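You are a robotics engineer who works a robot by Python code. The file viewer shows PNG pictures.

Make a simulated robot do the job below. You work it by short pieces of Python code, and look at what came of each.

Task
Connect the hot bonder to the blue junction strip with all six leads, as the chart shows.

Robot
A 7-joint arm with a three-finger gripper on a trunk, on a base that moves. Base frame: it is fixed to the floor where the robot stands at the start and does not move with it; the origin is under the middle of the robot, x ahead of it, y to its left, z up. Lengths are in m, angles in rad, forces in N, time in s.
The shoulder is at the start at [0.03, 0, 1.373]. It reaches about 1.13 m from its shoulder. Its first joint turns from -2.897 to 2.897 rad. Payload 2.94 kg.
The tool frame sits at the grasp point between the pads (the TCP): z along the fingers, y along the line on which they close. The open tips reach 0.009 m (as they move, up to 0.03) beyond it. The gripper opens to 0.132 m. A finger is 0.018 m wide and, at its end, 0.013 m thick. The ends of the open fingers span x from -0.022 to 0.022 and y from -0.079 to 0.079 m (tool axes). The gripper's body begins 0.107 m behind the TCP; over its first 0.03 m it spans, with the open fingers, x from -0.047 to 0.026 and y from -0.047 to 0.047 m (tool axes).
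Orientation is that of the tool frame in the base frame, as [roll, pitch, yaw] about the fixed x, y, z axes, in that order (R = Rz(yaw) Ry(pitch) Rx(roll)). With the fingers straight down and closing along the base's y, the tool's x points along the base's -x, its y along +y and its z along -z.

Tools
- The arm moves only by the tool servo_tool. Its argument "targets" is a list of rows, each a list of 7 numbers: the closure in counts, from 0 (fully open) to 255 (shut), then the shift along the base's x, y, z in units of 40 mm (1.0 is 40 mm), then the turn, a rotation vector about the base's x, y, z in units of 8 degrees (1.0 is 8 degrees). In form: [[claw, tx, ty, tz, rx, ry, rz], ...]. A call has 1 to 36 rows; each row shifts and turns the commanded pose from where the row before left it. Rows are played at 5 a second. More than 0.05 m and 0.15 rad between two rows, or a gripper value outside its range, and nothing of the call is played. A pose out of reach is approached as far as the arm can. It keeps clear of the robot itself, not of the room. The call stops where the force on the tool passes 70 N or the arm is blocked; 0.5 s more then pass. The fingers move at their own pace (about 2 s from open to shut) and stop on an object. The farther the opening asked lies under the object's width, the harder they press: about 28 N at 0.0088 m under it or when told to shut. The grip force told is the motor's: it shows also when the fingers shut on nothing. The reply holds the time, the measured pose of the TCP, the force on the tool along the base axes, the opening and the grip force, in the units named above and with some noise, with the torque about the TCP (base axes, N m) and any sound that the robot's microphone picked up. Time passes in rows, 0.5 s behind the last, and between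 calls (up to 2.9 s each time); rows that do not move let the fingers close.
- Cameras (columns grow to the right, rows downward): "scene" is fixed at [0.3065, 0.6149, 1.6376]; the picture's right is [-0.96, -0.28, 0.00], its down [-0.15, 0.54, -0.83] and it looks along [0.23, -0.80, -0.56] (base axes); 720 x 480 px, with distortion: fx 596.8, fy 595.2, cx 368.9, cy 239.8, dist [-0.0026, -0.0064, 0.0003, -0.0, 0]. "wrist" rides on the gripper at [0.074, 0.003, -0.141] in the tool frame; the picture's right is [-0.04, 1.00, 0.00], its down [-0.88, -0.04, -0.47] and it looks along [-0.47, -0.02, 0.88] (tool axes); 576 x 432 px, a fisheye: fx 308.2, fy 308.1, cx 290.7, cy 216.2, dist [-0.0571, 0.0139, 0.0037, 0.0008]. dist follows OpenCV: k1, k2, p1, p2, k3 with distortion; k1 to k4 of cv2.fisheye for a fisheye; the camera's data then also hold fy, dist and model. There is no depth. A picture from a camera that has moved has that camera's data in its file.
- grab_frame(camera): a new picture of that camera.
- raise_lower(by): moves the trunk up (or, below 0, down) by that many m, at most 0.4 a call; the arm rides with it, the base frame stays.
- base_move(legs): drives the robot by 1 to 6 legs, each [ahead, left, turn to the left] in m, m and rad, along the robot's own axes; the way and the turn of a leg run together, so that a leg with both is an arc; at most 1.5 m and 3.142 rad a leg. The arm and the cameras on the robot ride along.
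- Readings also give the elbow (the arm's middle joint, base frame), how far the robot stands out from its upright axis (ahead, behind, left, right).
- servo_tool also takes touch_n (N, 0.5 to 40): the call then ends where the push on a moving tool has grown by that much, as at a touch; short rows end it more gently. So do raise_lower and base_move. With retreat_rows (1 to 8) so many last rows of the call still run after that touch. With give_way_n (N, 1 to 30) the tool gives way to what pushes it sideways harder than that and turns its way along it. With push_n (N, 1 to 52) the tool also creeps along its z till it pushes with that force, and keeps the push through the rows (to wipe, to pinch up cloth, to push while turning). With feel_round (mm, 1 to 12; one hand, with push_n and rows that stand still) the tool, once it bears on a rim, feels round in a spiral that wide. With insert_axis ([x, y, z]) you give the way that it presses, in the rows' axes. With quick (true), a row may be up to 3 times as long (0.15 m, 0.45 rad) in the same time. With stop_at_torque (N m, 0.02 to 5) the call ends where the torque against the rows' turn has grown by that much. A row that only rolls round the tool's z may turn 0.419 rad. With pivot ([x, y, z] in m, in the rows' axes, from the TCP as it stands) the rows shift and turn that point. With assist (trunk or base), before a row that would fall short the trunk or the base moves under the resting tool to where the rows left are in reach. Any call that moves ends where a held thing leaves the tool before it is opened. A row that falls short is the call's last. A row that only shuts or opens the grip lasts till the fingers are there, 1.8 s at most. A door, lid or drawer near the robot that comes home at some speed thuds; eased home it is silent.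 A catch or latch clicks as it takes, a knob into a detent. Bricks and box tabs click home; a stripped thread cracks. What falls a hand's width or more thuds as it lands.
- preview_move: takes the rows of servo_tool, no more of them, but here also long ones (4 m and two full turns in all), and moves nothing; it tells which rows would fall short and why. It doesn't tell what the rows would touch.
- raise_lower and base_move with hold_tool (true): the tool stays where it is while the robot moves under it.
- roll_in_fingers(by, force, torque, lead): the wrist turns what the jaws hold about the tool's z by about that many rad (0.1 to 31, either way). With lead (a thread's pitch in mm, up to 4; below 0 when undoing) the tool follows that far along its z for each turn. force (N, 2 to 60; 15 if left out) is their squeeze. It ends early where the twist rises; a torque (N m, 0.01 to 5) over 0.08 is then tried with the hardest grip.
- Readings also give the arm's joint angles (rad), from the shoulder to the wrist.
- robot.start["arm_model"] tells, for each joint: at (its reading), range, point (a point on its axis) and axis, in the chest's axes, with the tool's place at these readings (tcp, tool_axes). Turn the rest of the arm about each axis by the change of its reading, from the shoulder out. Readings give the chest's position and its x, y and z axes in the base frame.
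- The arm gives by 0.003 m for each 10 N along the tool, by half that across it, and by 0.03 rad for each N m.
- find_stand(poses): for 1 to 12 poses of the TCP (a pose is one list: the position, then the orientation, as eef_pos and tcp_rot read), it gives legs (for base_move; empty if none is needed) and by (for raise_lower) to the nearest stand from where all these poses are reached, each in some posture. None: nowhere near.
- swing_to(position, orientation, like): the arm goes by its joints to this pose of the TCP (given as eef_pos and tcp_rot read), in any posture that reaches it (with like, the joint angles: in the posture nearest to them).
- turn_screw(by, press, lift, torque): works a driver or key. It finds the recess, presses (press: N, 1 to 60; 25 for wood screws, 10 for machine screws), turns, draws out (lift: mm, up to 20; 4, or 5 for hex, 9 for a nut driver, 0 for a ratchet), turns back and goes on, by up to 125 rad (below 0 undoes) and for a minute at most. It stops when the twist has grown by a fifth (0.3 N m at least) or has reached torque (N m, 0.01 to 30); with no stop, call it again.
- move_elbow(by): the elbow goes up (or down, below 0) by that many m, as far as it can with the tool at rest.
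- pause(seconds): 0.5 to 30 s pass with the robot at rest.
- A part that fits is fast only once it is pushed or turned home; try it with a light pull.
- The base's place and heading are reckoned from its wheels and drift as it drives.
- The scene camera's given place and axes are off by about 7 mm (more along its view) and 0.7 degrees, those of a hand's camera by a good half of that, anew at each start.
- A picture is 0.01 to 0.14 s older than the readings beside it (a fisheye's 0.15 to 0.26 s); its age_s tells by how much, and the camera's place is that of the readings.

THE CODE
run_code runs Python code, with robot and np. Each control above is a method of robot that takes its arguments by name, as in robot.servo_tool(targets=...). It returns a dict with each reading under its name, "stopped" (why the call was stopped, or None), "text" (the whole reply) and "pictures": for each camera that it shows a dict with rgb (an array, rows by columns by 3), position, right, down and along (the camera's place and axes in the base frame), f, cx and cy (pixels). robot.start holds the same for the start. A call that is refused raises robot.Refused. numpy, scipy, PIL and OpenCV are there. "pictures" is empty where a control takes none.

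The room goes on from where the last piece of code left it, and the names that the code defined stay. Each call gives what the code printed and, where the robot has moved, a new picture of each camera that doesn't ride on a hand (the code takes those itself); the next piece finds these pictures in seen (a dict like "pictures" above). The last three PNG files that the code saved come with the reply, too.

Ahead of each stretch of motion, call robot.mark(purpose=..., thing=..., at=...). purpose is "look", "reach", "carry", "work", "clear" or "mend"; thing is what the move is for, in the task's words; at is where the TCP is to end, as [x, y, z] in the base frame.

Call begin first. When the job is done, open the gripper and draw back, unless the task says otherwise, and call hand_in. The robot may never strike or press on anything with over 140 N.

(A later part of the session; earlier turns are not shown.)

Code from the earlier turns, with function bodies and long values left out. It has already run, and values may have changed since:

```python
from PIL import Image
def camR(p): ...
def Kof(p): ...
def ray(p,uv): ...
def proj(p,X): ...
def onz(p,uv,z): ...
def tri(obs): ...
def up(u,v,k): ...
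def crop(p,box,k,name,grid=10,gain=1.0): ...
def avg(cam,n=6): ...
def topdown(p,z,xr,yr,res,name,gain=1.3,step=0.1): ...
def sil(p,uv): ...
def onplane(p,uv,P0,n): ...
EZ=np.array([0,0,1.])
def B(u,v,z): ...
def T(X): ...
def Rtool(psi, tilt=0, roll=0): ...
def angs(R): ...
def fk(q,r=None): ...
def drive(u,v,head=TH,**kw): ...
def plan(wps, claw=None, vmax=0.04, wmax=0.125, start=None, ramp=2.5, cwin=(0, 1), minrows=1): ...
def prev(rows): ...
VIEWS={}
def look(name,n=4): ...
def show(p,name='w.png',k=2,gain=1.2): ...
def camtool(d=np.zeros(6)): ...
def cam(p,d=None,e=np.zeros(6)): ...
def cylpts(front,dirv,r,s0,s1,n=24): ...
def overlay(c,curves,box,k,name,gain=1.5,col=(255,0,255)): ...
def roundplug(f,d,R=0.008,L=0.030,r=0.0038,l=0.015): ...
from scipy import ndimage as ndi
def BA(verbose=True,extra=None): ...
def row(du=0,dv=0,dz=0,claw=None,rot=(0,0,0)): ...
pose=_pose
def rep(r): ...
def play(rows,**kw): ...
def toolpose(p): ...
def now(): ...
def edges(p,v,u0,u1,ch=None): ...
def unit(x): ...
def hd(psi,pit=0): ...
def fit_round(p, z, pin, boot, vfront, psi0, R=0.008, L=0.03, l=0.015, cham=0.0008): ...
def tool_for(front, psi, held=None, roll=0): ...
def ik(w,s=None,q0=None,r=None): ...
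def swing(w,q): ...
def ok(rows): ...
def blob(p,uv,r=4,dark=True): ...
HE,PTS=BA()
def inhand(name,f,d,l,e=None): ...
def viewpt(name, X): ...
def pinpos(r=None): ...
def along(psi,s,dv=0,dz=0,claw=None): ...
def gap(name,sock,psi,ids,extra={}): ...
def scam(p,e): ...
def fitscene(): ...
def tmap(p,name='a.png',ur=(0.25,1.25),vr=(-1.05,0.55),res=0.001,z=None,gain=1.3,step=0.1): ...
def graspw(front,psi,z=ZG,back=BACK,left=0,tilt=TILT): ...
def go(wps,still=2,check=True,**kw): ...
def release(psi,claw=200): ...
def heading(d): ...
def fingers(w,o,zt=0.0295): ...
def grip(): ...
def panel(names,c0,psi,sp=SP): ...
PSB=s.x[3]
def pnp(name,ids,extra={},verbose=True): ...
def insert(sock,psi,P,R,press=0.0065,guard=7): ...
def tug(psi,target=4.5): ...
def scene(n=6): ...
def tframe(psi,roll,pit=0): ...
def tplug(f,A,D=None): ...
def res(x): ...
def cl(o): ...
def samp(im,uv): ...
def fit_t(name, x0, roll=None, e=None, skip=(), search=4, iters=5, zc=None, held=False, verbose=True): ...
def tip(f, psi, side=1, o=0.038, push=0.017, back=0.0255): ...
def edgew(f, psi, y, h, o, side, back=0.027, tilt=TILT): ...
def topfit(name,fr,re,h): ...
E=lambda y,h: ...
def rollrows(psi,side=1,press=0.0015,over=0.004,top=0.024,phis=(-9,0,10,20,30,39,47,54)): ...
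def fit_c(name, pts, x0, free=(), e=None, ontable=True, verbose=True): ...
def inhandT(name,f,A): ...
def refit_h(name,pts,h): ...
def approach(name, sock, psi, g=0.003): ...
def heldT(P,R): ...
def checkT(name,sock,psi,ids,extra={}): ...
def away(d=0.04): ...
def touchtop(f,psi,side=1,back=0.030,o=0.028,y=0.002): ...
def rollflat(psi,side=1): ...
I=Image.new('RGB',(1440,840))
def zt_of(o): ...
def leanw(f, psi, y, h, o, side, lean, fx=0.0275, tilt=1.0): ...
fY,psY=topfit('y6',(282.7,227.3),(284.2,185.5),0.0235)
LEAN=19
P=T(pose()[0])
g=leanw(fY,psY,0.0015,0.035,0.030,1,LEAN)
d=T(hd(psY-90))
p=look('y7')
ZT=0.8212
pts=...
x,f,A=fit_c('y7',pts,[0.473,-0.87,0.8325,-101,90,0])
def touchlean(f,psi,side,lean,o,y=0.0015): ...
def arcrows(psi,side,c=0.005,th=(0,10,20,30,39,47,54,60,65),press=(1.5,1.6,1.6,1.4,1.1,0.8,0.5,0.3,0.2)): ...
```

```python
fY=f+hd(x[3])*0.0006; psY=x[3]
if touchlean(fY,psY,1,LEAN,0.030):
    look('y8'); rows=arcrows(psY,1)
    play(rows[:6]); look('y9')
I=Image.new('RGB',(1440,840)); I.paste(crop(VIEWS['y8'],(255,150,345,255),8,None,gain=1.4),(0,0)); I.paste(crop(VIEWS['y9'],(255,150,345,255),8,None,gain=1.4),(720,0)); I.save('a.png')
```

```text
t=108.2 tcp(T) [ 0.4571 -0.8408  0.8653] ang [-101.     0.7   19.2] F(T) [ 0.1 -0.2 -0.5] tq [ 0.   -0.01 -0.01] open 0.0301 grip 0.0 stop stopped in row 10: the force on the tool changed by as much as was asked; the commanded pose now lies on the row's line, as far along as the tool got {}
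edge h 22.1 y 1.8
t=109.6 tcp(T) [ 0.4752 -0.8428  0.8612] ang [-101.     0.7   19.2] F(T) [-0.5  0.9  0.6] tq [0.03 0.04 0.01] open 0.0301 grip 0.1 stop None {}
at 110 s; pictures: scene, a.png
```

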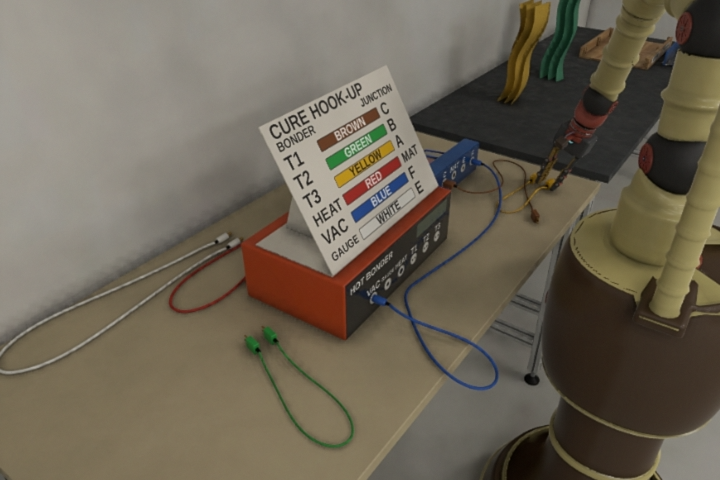

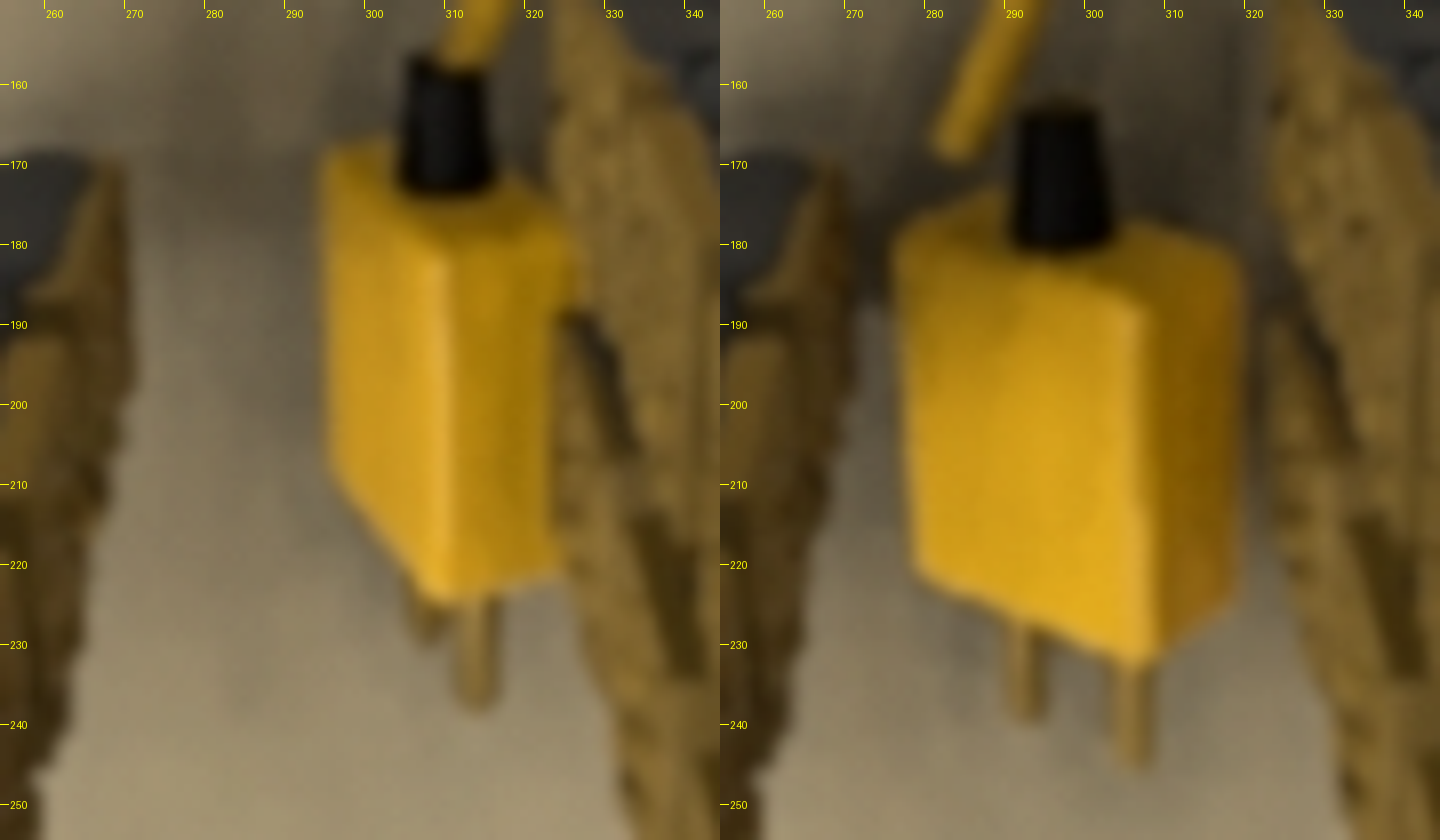

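```python
p=look('y10'); crop(p,(240,130,380,260),7,'a.png',gain=1.4)
```

```text
at 110 s; pictures: a.png
```

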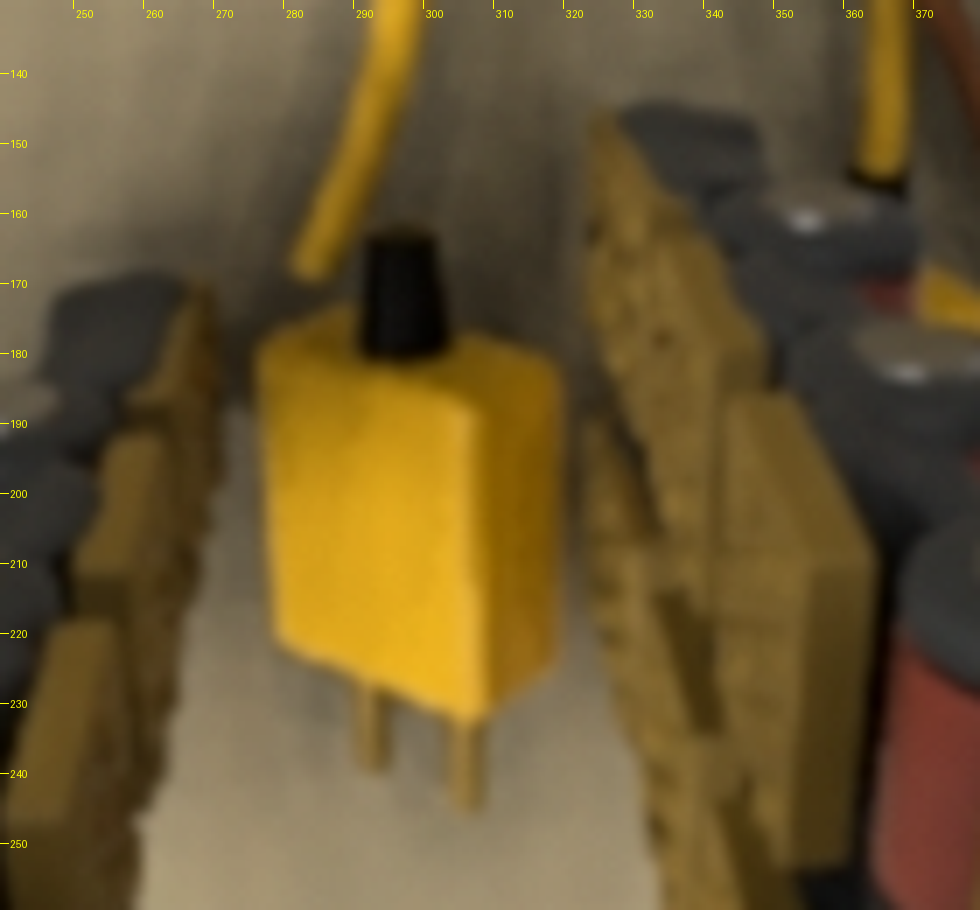

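```python
bt=onz(cam(VIEWS['y10']),(283,169),0.833); fe=bt+hd(psY)*0.0375; print(T(fe),T(fY))
OP=0.0268; g=leanw(fe,psY,0.0,0.034,OP,1,LEAN); P=T(pose()[0])
robot.mark(purpose='mend',thing='yellow lead plug, lay it flat',at=[float(q) for q in B(*g[:3])])
r=go([(P[0]+d[0]*0.002,P[1]+d[1]*0.002,g[2]-0.002,psY,1,LEAN),g],claw=cl(OP),cwin=(0.5,0.51),vmax=0.008,ramp=1.5)
p=look('y11'); crop(p,(260,140,350,245),8,'a.png',gain=1.3)
```

```text
[ 0.4718 -0.8713  0.833 ] [ 0.4735 -0.8715  0.8326]
t=111.3 tcp(T) [ 0.4547 -0.839   0.8771] ang [-100.5    1.    19. ] F(T) [-0.3  0.9 -0.8] tq [ 0.02 -0.    0.04] open 0.0267 grip 0.0 stop None {'mean force': [-0.36, 0.36, 0.35]}
  q [1.061, 0.002, 1.03, 1.613, 0.756, 0.361, -0.01]
at 111 s; pictures: scene, a.png
```

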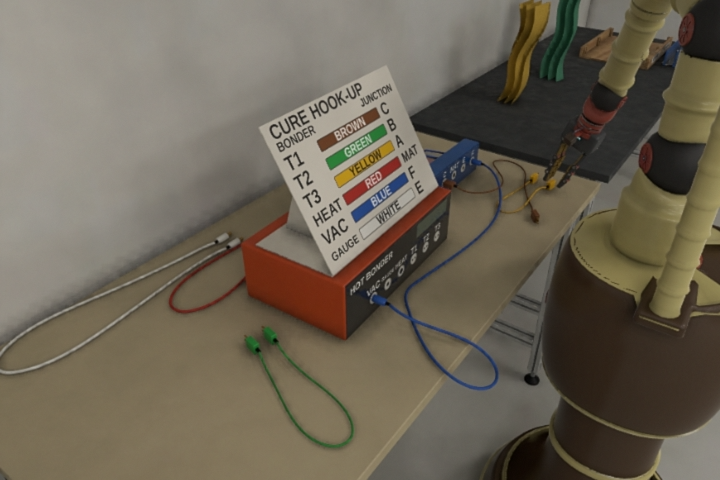

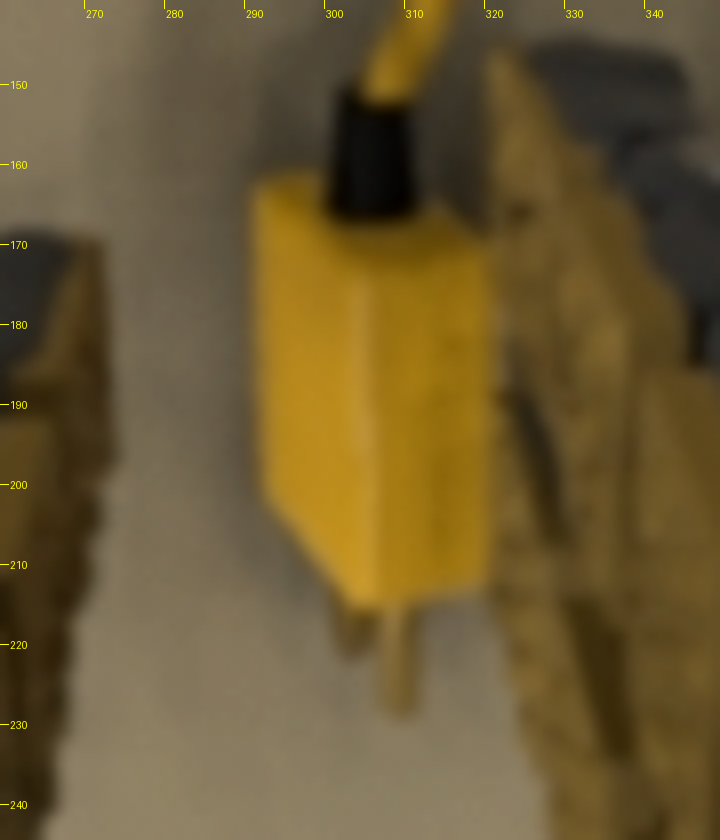

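```python
pts=[((-1,1,1),(303,174)),((1,1,1),(304,216.3)),((-1,-1,1),(291,162.5)),((1,-1,1),(292.6,202)),(('pin',1),(309.8,229.3)),(('pin',-1),(303.7,222))]
x,f,A=fit_c('y11',pts,[0.473,-0.87,0.8325,-101,90,0])
fY=f+hd(x[3])*0.0006; psY=x[3]
tl=touchlean(fY,psY,1,LEAN,OP,y=-0.0005); print(tl)
p=look('y12'); crop(p,(260,140,350,245),8,'a.png',gain=1.3)
```

```text
fit y11 [   0.4711   -0.869     0.8325 -100.1876   89.6696    0.0924] sd [0.0002 0.0004 0.0005 0.5441 0.9638 0.6995] [ 0.1  0.5  0.1 -1.1 -0.2  0.5 -0.2 -1.4 -0.   0.9  0.2  0.6  0.   0. ]
t=114.0 tcp(T) [ 0.454  -0.8381  0.8663] ang [-100.5    0.9   18.9] F(T) [-0.1 -0.1  0.6] tq [ 0.02 -0.03  0.01] open 0.0267 grip 0.2 stop stopped in row 10: the force on the tool changed by as much as was asked; the commanded pose now lies on the row's line, as far along as the tool got {}
edge h 22.4 y -0.3
True
at 114 s; pictures: scene, a.png
```

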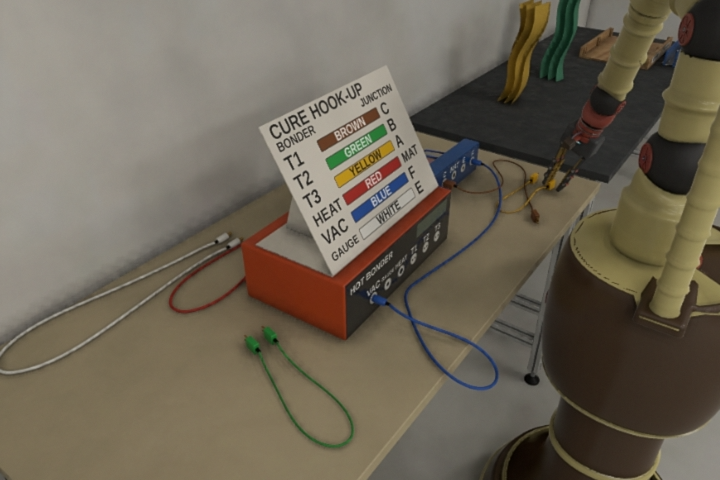

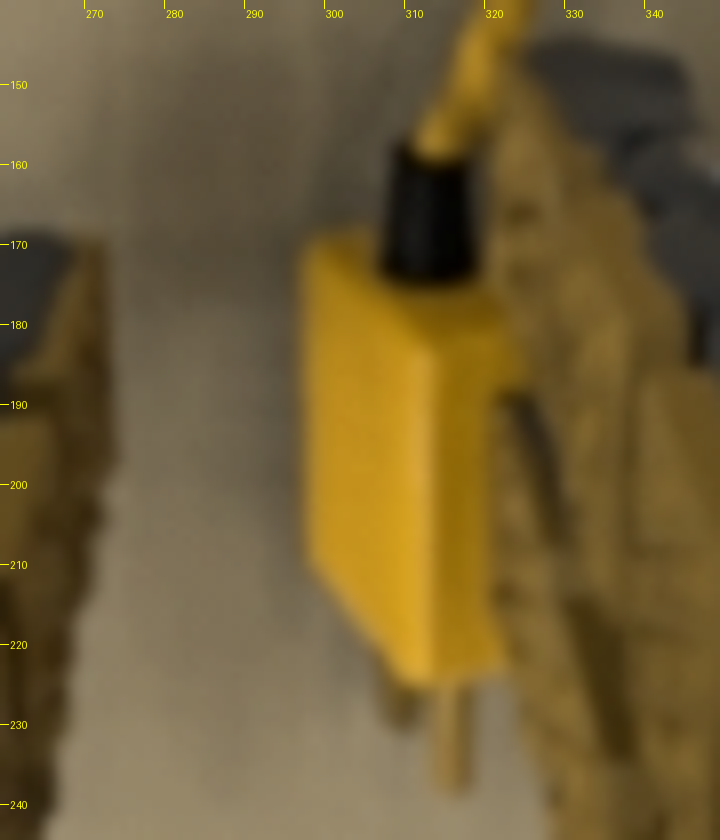

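```python
def dive(psi,side,h0,hend=0.0134):
    st=[(0,-0.8),(3.5,0.2),(3.5,0),(3.5,-0.8),(3,-1.7),(2.2,-2.3),(1.2,-2.1),(0.3,-1.5)]; k=((hend-h0)*1000+0.6)/-8.4
    rows=[along(psi,0,side*a/1000,b/1000*(k if i>2 else 1)) for i,(a,b) in enumerate(st)]
    return play(rows+[row(claw=255)]*6)
r=dive(psY,1,0.0224)
p=look('y13'); crop(p,(255,150,345,255),9,'a.png',gain=1.4)
```

```text
t=117.7 tcp(T) [ 0.4708 -0.842   0.8567] ang [-100.     1.    18.8] F(T) [-0.   0.1 -0.7] tq [ 0.02 -0.02 -0.04] open 0.0264 grip 28.0 stop None {'mean force': [-0.09, 0.16, -0.15]}
at 118 s; pictures: scene, a.png
```

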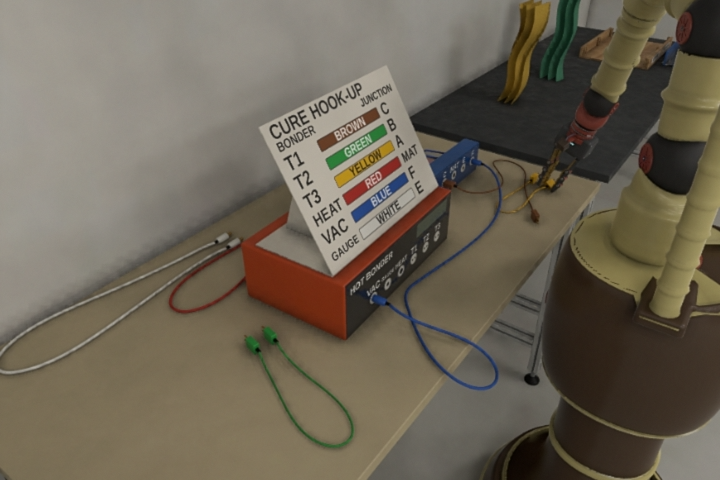

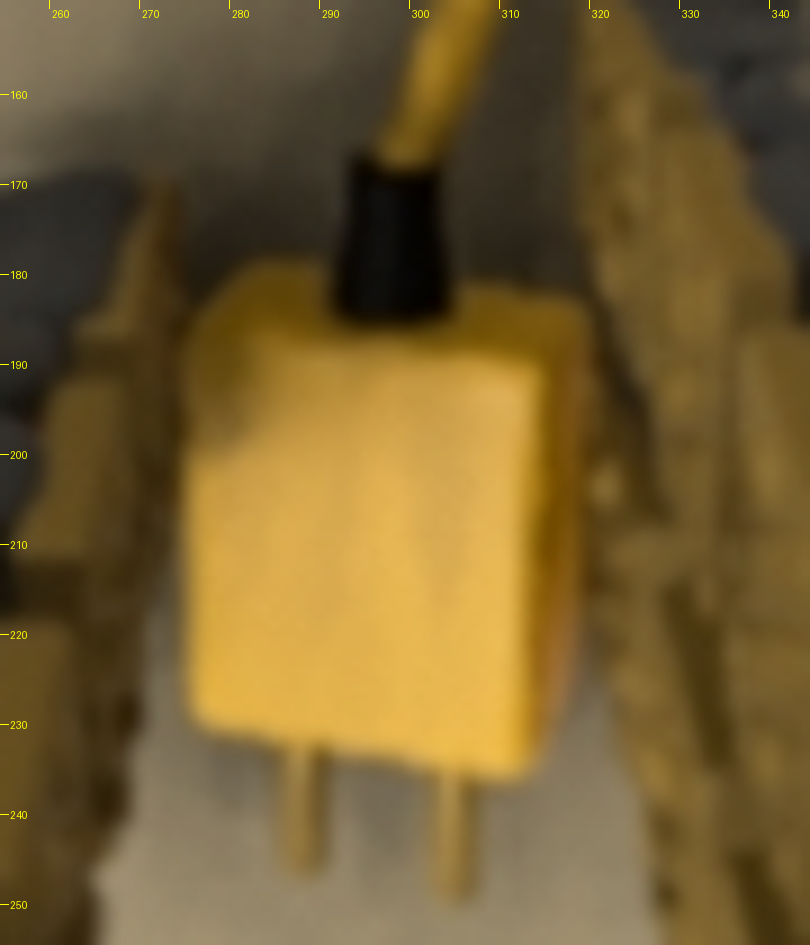

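```python
pts=[((-1,-1,1),(274.5,186.5)),((-1,1,1),(315,190)),((1,-1,1),(275.7,230.3)),((1,1,1),(313.8,236.3)),((-1,-1,-1),(282,177.8)),((-1,1,-1),(320,183)),(('pin',-1),(288.5,247.3)),(('pin',1),(305.2,250.3)),(('boot',),(298.3,166.5))]
x,f,A=fit_c('y13',pts,[0.48,-0.87,0.832,-100,35,0])
HELD=inhandT('y13',f,A); P,R=pose()
for sy,sz in((1,1),(1,-1),(-1,1),(-1,-1)): print(sy,sz,R.T@(f+A@np.array([-0.021,sy*0.0117,sz*0.0062])-P))
overlay(cam(VIEWS['y13']),tplug(f,A)+fingers(list(T(P))+list(angs(R)),0.0264,0.0291),(255,150,345,255),8,'a.png',gain=1.2)
```

```text
fit y13 [   0.473    -0.8704    0.8334 -102.6297   35.1361    0.6473] sd [0.0002 0.0003 0.0005 0.4268 1.0886 0.6978] [ 0.9 -0.7 -0.1  0.5  0.6 -1.2 -0.8 -1.5  0.1  0.6 -0.5 -0.4 -0.1  0.3  0.1  0.1 -0.3  1.7  0.2  1. ]
{'f': array([-0.0271, -0.0007,  0.0249]), 'd': array([-0.9992, -0.039 , -0.0083]), 'up': array([ 0.0189, -0.2799, -0.9598]), 'l': 0.016}
1 1 [-0.0065  0.0096  0.0158]
1 -1 [-0.0067  0.013   0.0277]
-1 1 [-0.0056 -0.0129  0.0224]
-1 -1 [-0.0059 -0.0094  0.0343]
at 118 s; pictures: a.png
```

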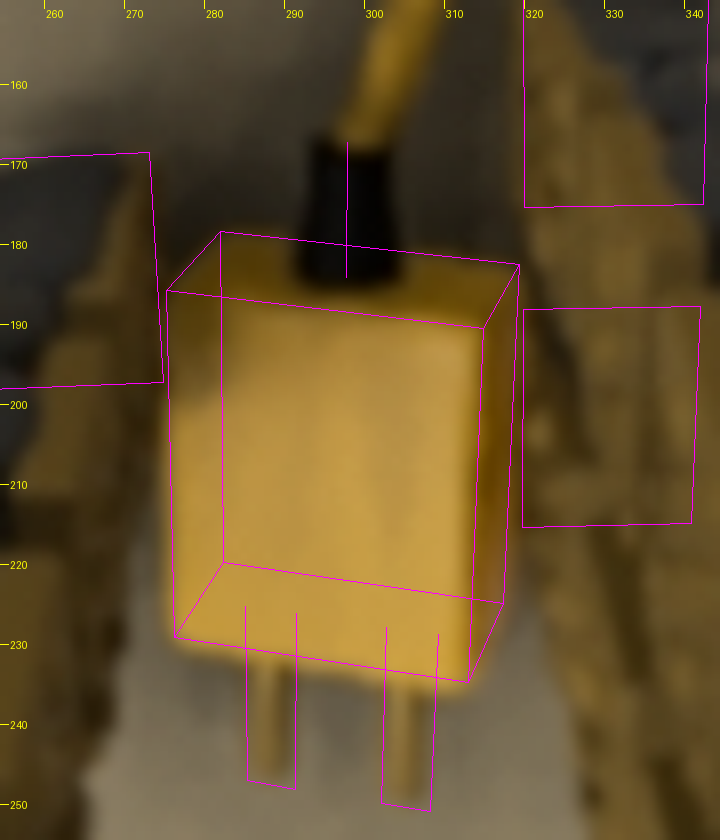

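```python
TDY=dict(W=0.023,H=0.0122,L=0.029,l=0.0152); TD=TDY
x,f,A=fit_c('y13',pts,x); HELD=inhandT('y13',f,A)
tg=tool_for(PTS['T3']-hd(PSB)*(0.0152+0.022),PSB); print(np.array(tg))
P0=T(pose()[0])
robot.mark(purpose='carry',thing='yellow lead plug to bonder T3',at=[float(q) for q in B(*tg[:3])])
r=go([(P0[0]+0.002,P0[1]+0.004,0.90,-98,1,14),(0.49,-0.79,1.02,-85,1,0),(0.50,-0.62,1.10,-55,1,-10)],vmax=0.032,still=1)
p=look('y14'); show(p,gain=1.2); SC=scene(); crop(SC,(420,60,600,290),5,'a.png',gain=1.4)
```

```text
fit y13 [   0.473    -0.8715    0.8329 -102.4426   35.5265    0.4109] sd [0.0002 0.0003 0.0005 0.4223 1.066  0.6906] [ 0.3 -1.1  0.3  0.3  0.2 -0.  -0.4 -0.  -0.2 -0.   0.  -0.8  0.1  0.2  0.1  0.  -0.4  1.3  0.1  0.1]
{'f': array([-0.0282, -0.0007,  0.0253]), 'd': array([-0.9993, -0.0372, -0.0034]), 'up': array([ 0.0139, -0.2867, -0.9579]), 'l': 0.0152}
[  0.535   -0.3901   0.8901   1.6238  -0.8315 -16.6599]
t=121.1 tcp(T) [ 0.5003 -0.619   1.101 ] ang [-55.3   1.3  -9.9] F(T) [ 0.2  0.1 -0.8] tq [-0.04 -0.01  0.05] open 0.026 grip 27.7 stop None {}
  q [0.396, -0.209, 0.524, 1.929, -0.19, 0.976, 0.667]
at 121 s; pictures: scene, w.png, a.png
```

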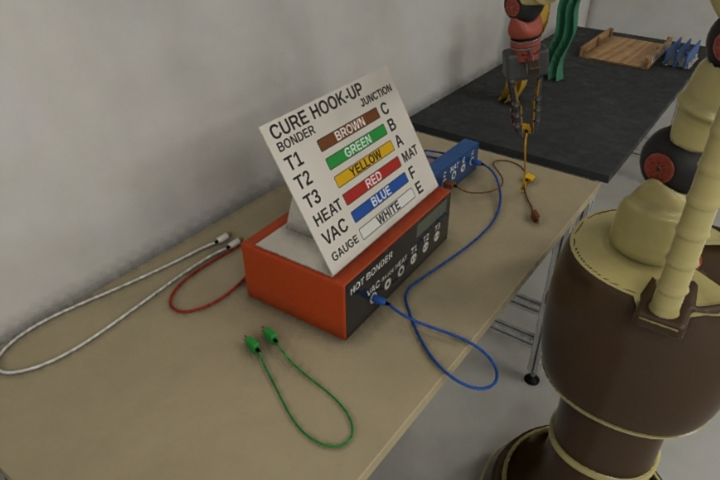

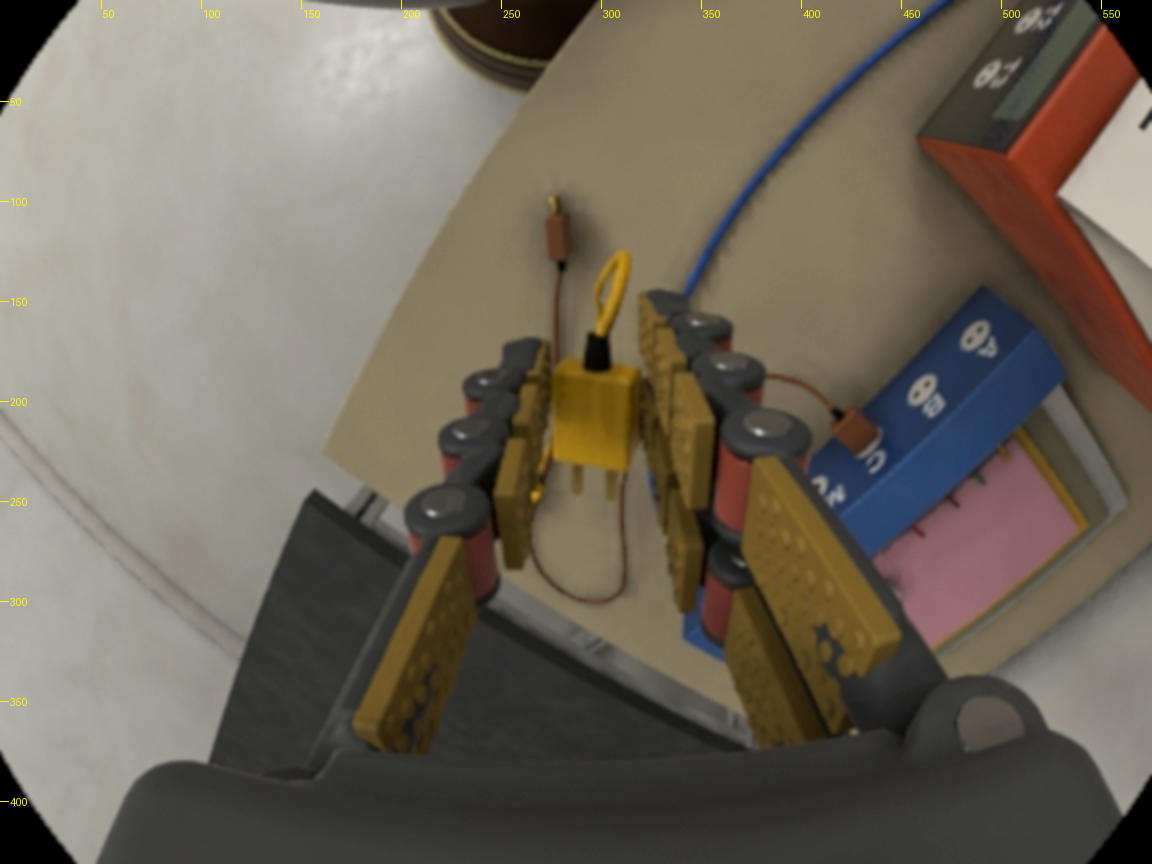

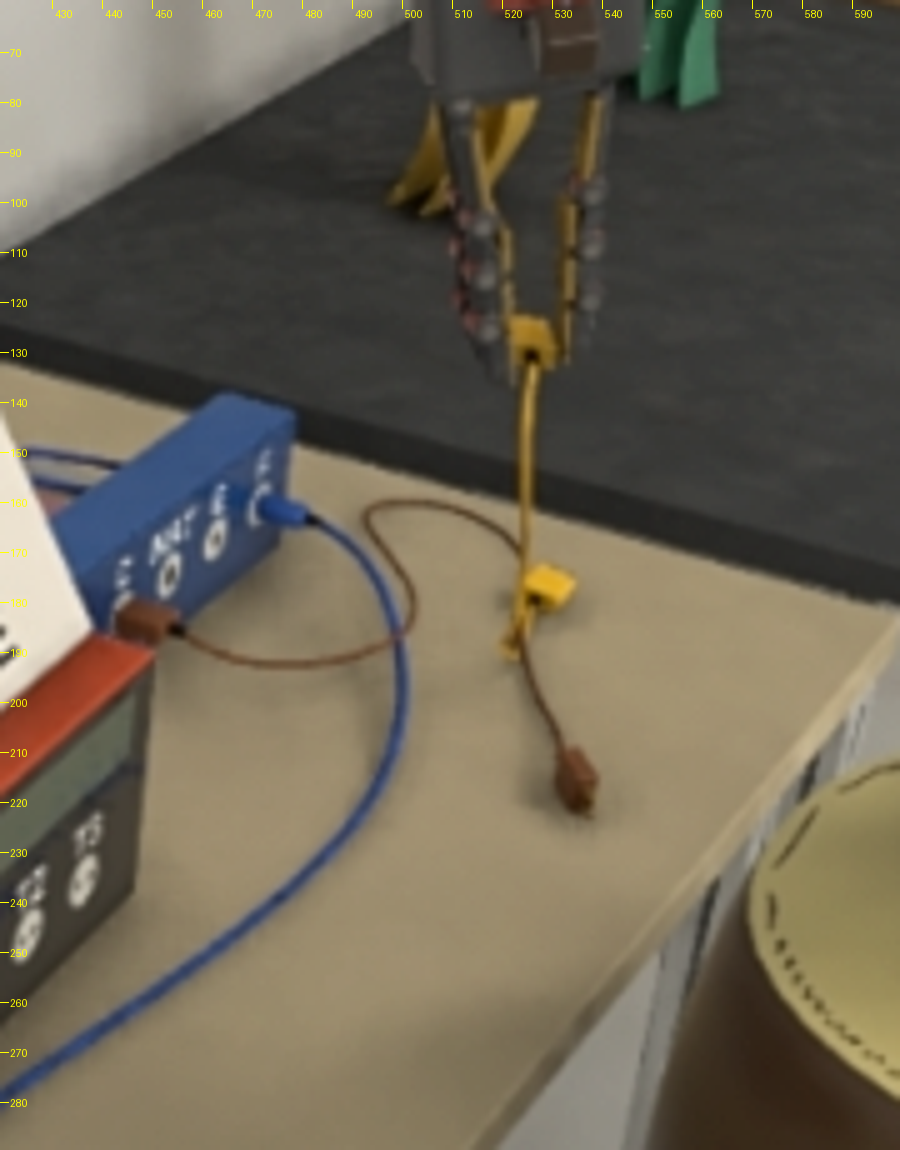

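```python
r=go([(0.505,-0.46,1.11,-35,1,-14),(0.51,-0.33,1.07,-15,1,-16)],vmax=0.03,still=1)
p=look('y15'); show(p,gain=1.2); SC=scene(); crop(SC,(400,100,580,330),5,'a.png',gain=1.4)
```

```text
t=124.7 tcp(T) [ 0.5091 -0.3296  1.0698] ang [-14.8   1.  -15.7] F(T) [ 0.4  0.4 -0.4] tq [ 0.02 -0.    0.01] open 0.026 grip 27.2 stop None {}
  q [-0.429, -0.199, 0.565, 1.97, -0.269, 0.983, 0.843]
at 126 s; pictures: scene, w.png, a.png
```

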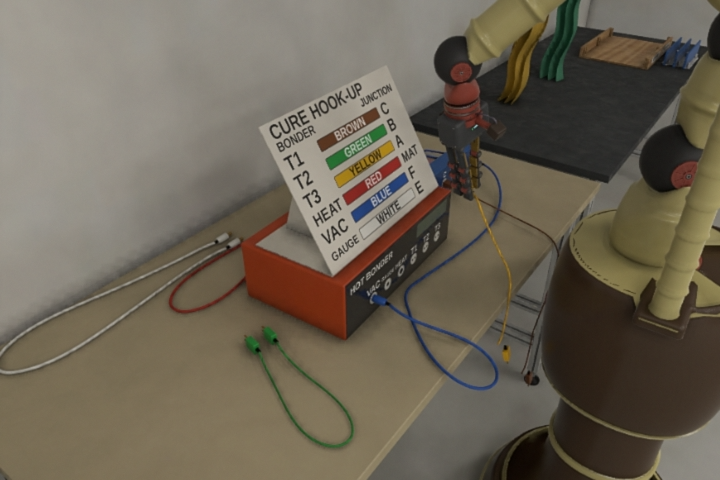

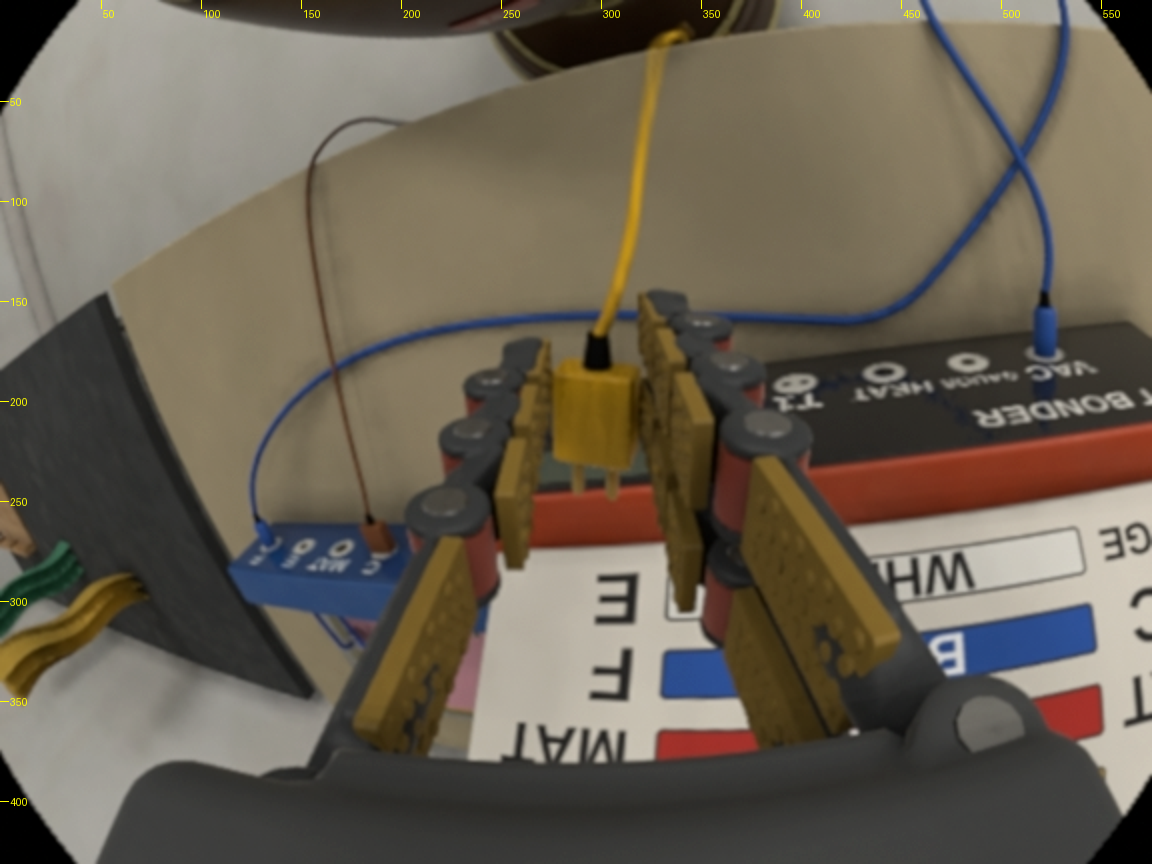

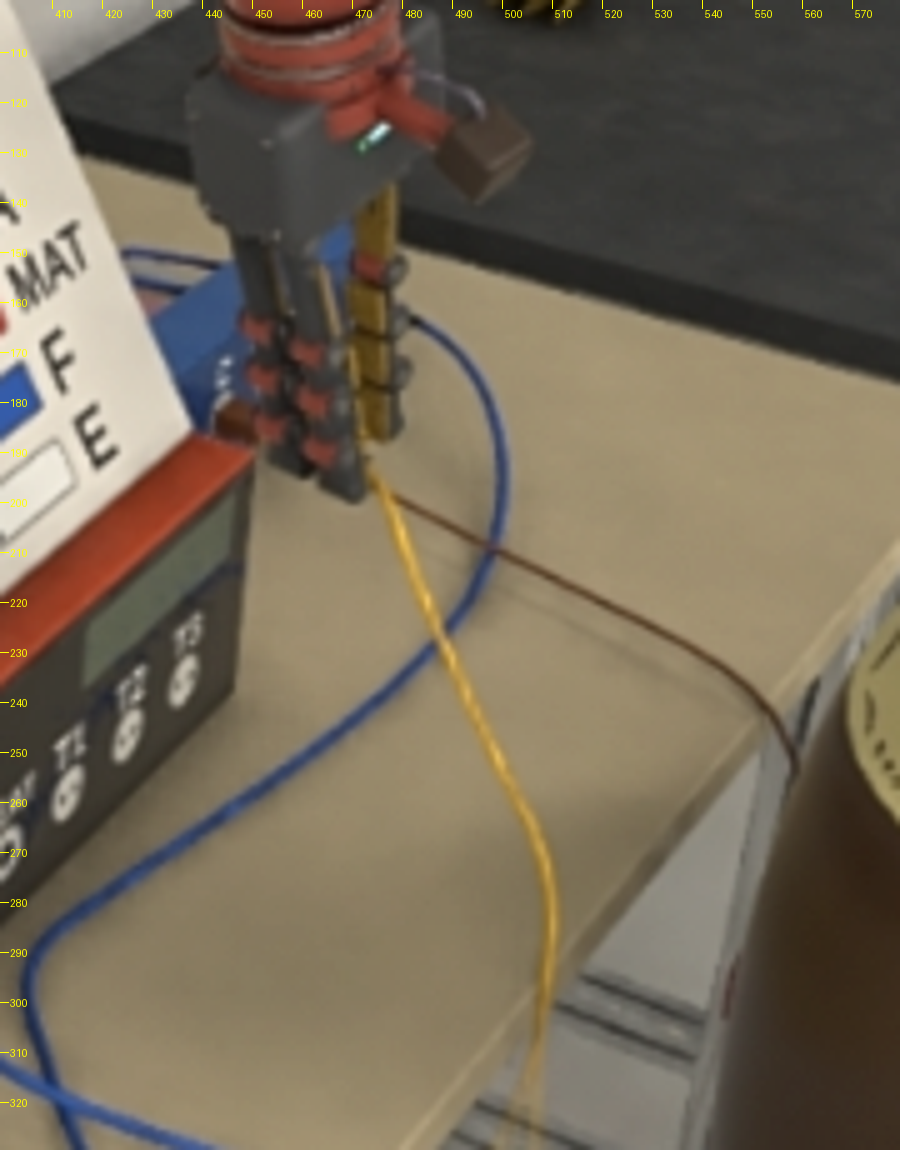

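```python
crop(SC,(470,260,570,410),6,'b.png',gain=1.6)
robot.mark(purpose='mend',thing='yellow lead, bring its loose plug over the table',at=[float(q) for q in B(0.575,-0.49,1.33)])
r=go([(0.55,-0.42,1.22,-5,1,-16),(0.575,-0.49,1.33,0,1,-16)],vmax=0.025,ramp=4,still=3)
p=look('y16'); show(p,gain=1.2); SC=scene(); crop(SC,(400,20,580,290),4,'a.png',gain=1.4)
```

```text
t=130.2 tcp(T) [ 0.5773 -0.4912  1.3313] ang [ -0.1   0.8 -16.3] F(T) [-0.1 -0.6 -1. ] tq [ 0.03  0.01 -0.02] open 0.026 grip 27.8 stop None {'mean force': [-0.05, -0.1, -0.29]}
  q [-0.028, -0.225, 0.264, 1.688, -0.288, 1.41, 0.061]
at 132 s; pictures: scene, b.png, w.png, a.png
```

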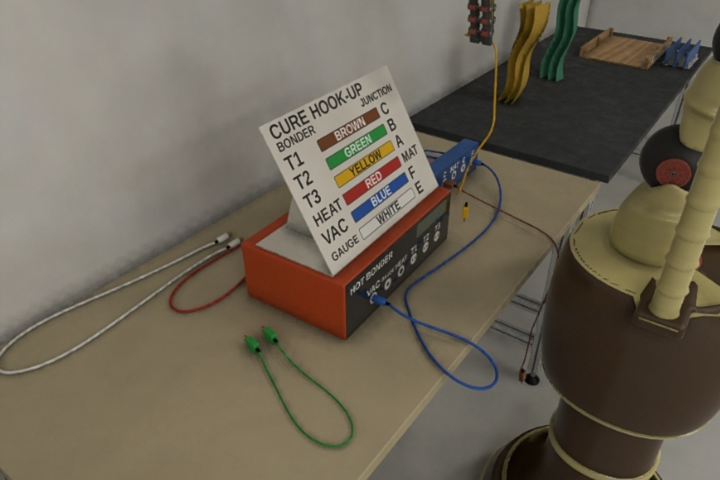

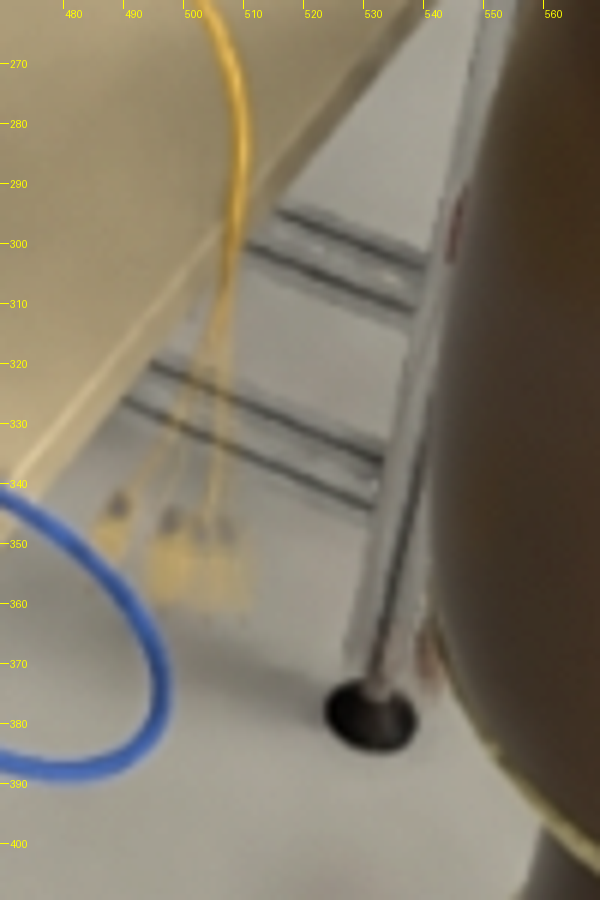

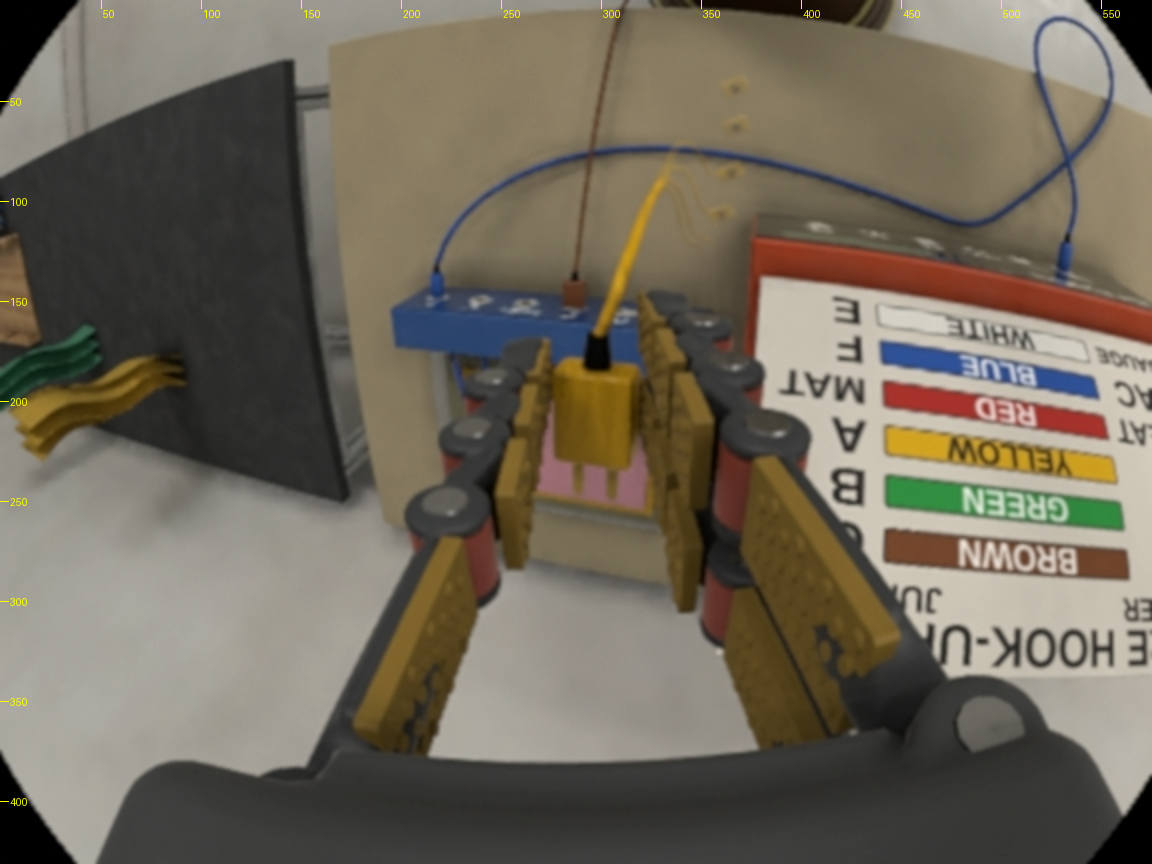

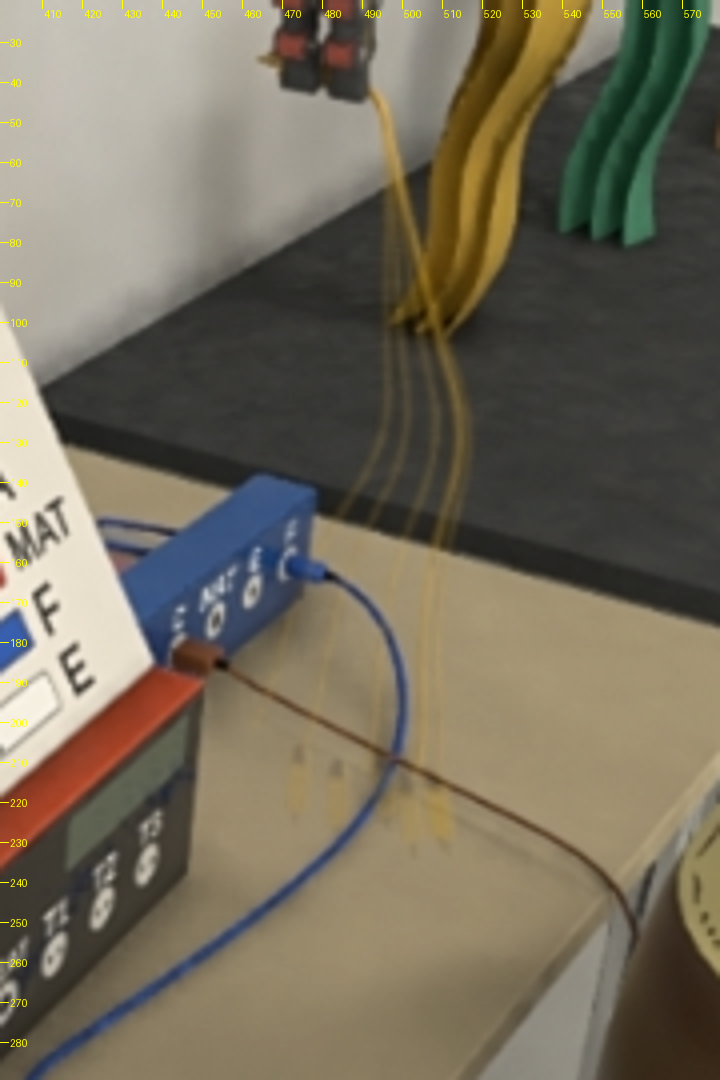

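```python
r=robot.pause(seconds=6); rep(r)
def yel(p,box):
    im=p['rgb'].astype(float); x0,y0,x1,y1=box; s=im[y0:y1,x0:x1]; m=(s[...,0]>120)&(s[...,2]<0.45*s[...,0]); m=ndi.binary_opening(m,np.ones((3,3)))
    Y,X=np.nonzero(m); return (X.mean()+x0,Y.mean()+y0,m.sum()) if m.any() else None
for i in range(6):
    s=robot.grab_frame(camera='scene')['pictures']['scene']; print(yel(s,(440,195,540,250)))
p=look('y17',1); SC=scene(1); crop(p,(280,20,420,200),5,'b.png',gain=1.2); crop(SC,(420,20,600,400),3,'a.png',gain=1.5)
```

```text
t=140.7 tcp(T) [ 0.5771 -0.4912  1.3313] ang [ -0.1   0.8 -16.3] F(T) [ 1.  -0.7 -0.2] tq [-0.03 -0.02 -0.04] open 0.026 grip 27.9 stop None {'mean force': [0.06, 0.05, -0.37]}
(np.float64(476.0), np.float64(214.32608695652175), np.int64(46))
(np.float64(480.0408163265306), np.float64(216.59183673469389), np.int64(49))
(np.float64(488.5), np.float64(220.5), np.int64(40))
(np.float64(493.0), np.float64(221.5), np.int64(56))
(np.float64(493.0), np.float64(221.0), np.int64(51))
(np.float64(488.59615384615387), np.float64(218.53846153846155), np.int64(52))
at 142 s; pictures: scene, b.png, a.png
```

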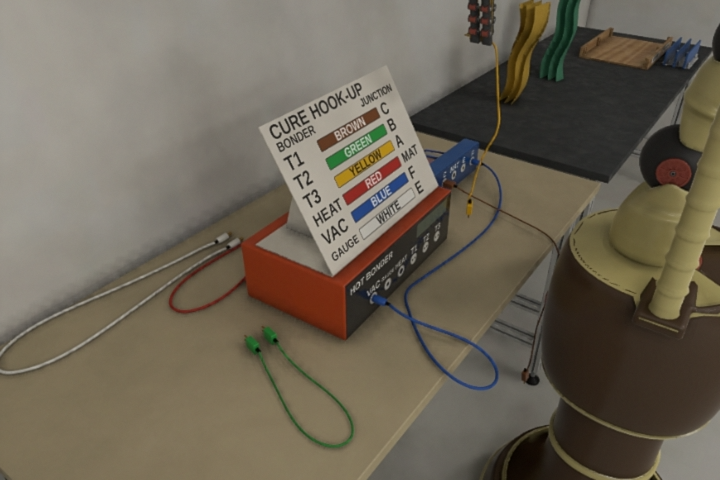

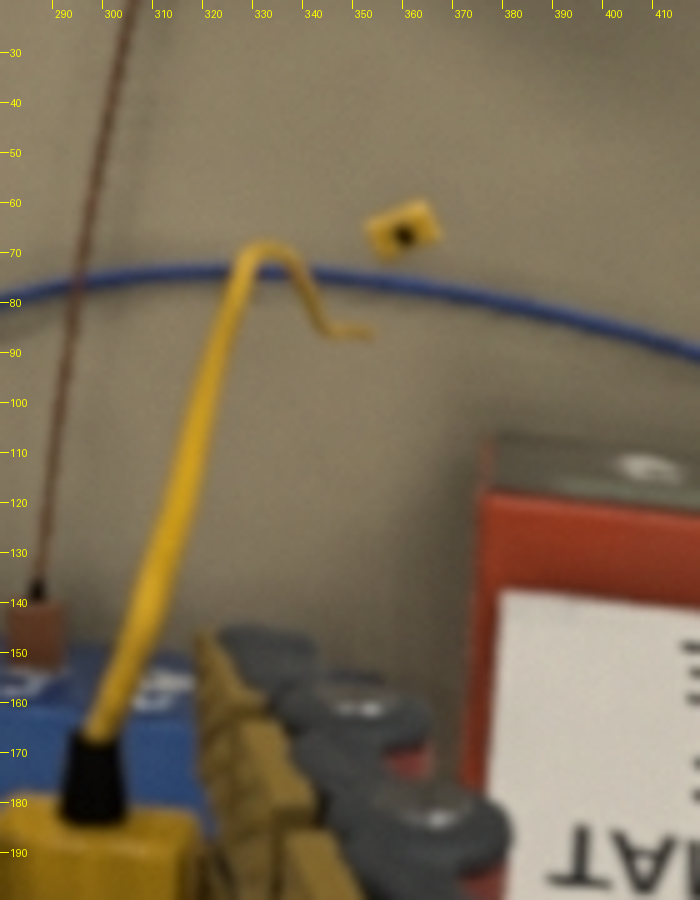

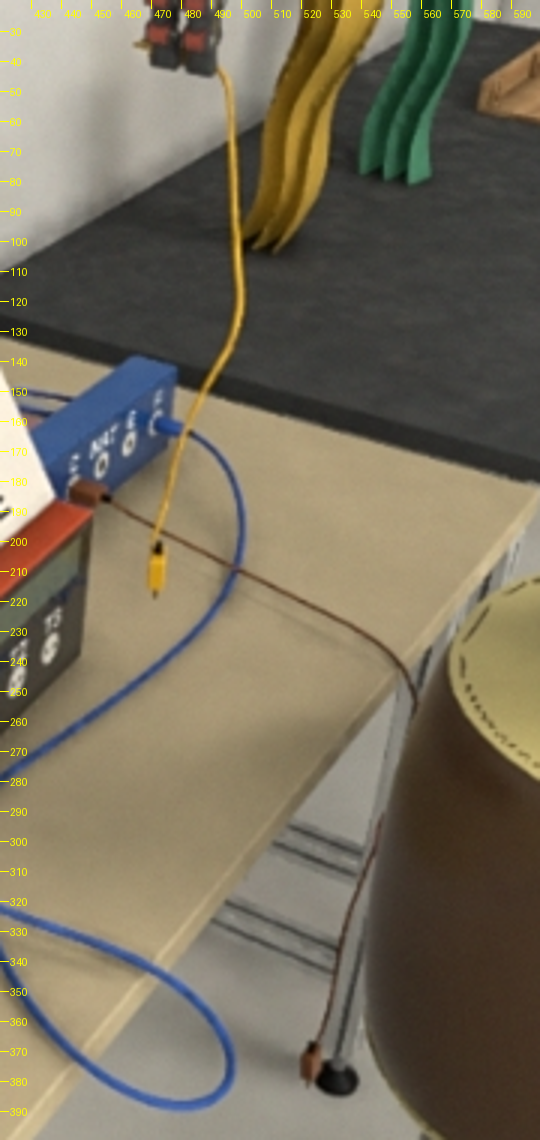

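```python
X,e=tri([(SC,(481,217)),(cam(VIEWS['y17']),(359,80))]); print(T(X),e)
robot.mark(purpose='carry',thing='yellow lead plug to bonder T3',at=[float(q) for q in B(*tg[:3])])
r=go([(0.64,-0.565,1.33,0,1,-16),(0.655,-0.58,1.30,0,1,-16),(0.645,-0.575,1.25,0,1,-16),(0.60,-0.545,1.16,0,1,-16)],vmax=0.018,ramp=5,still=1)
p=look('y18',1); SC=scene(1); crop(p,(230,0,450,230),4,'b.png',gain=1.2); crop(SC,(400,60,580,290),4,'a.png',gain=1.5)
```

```text
[ 0.5397 -0.4982  0.8865] [array([-2.4, -0.4]), array([-1. , -2.8])]
t=146.3 tcp(T) [ 0.599  -0.5454  1.1595] ang [  0.4   1.1 -15.9] F(T) [-0.7 -1.4 -0.4] tq [-0.02  0.   -0.02] open 0.026 grip 27.8 stop None {}
  q [0.101, -0.169, 0.447, 1.838, -0.326, 0.998, 0.052]
at 146 s; pictures: scene, b.png, a.png
```

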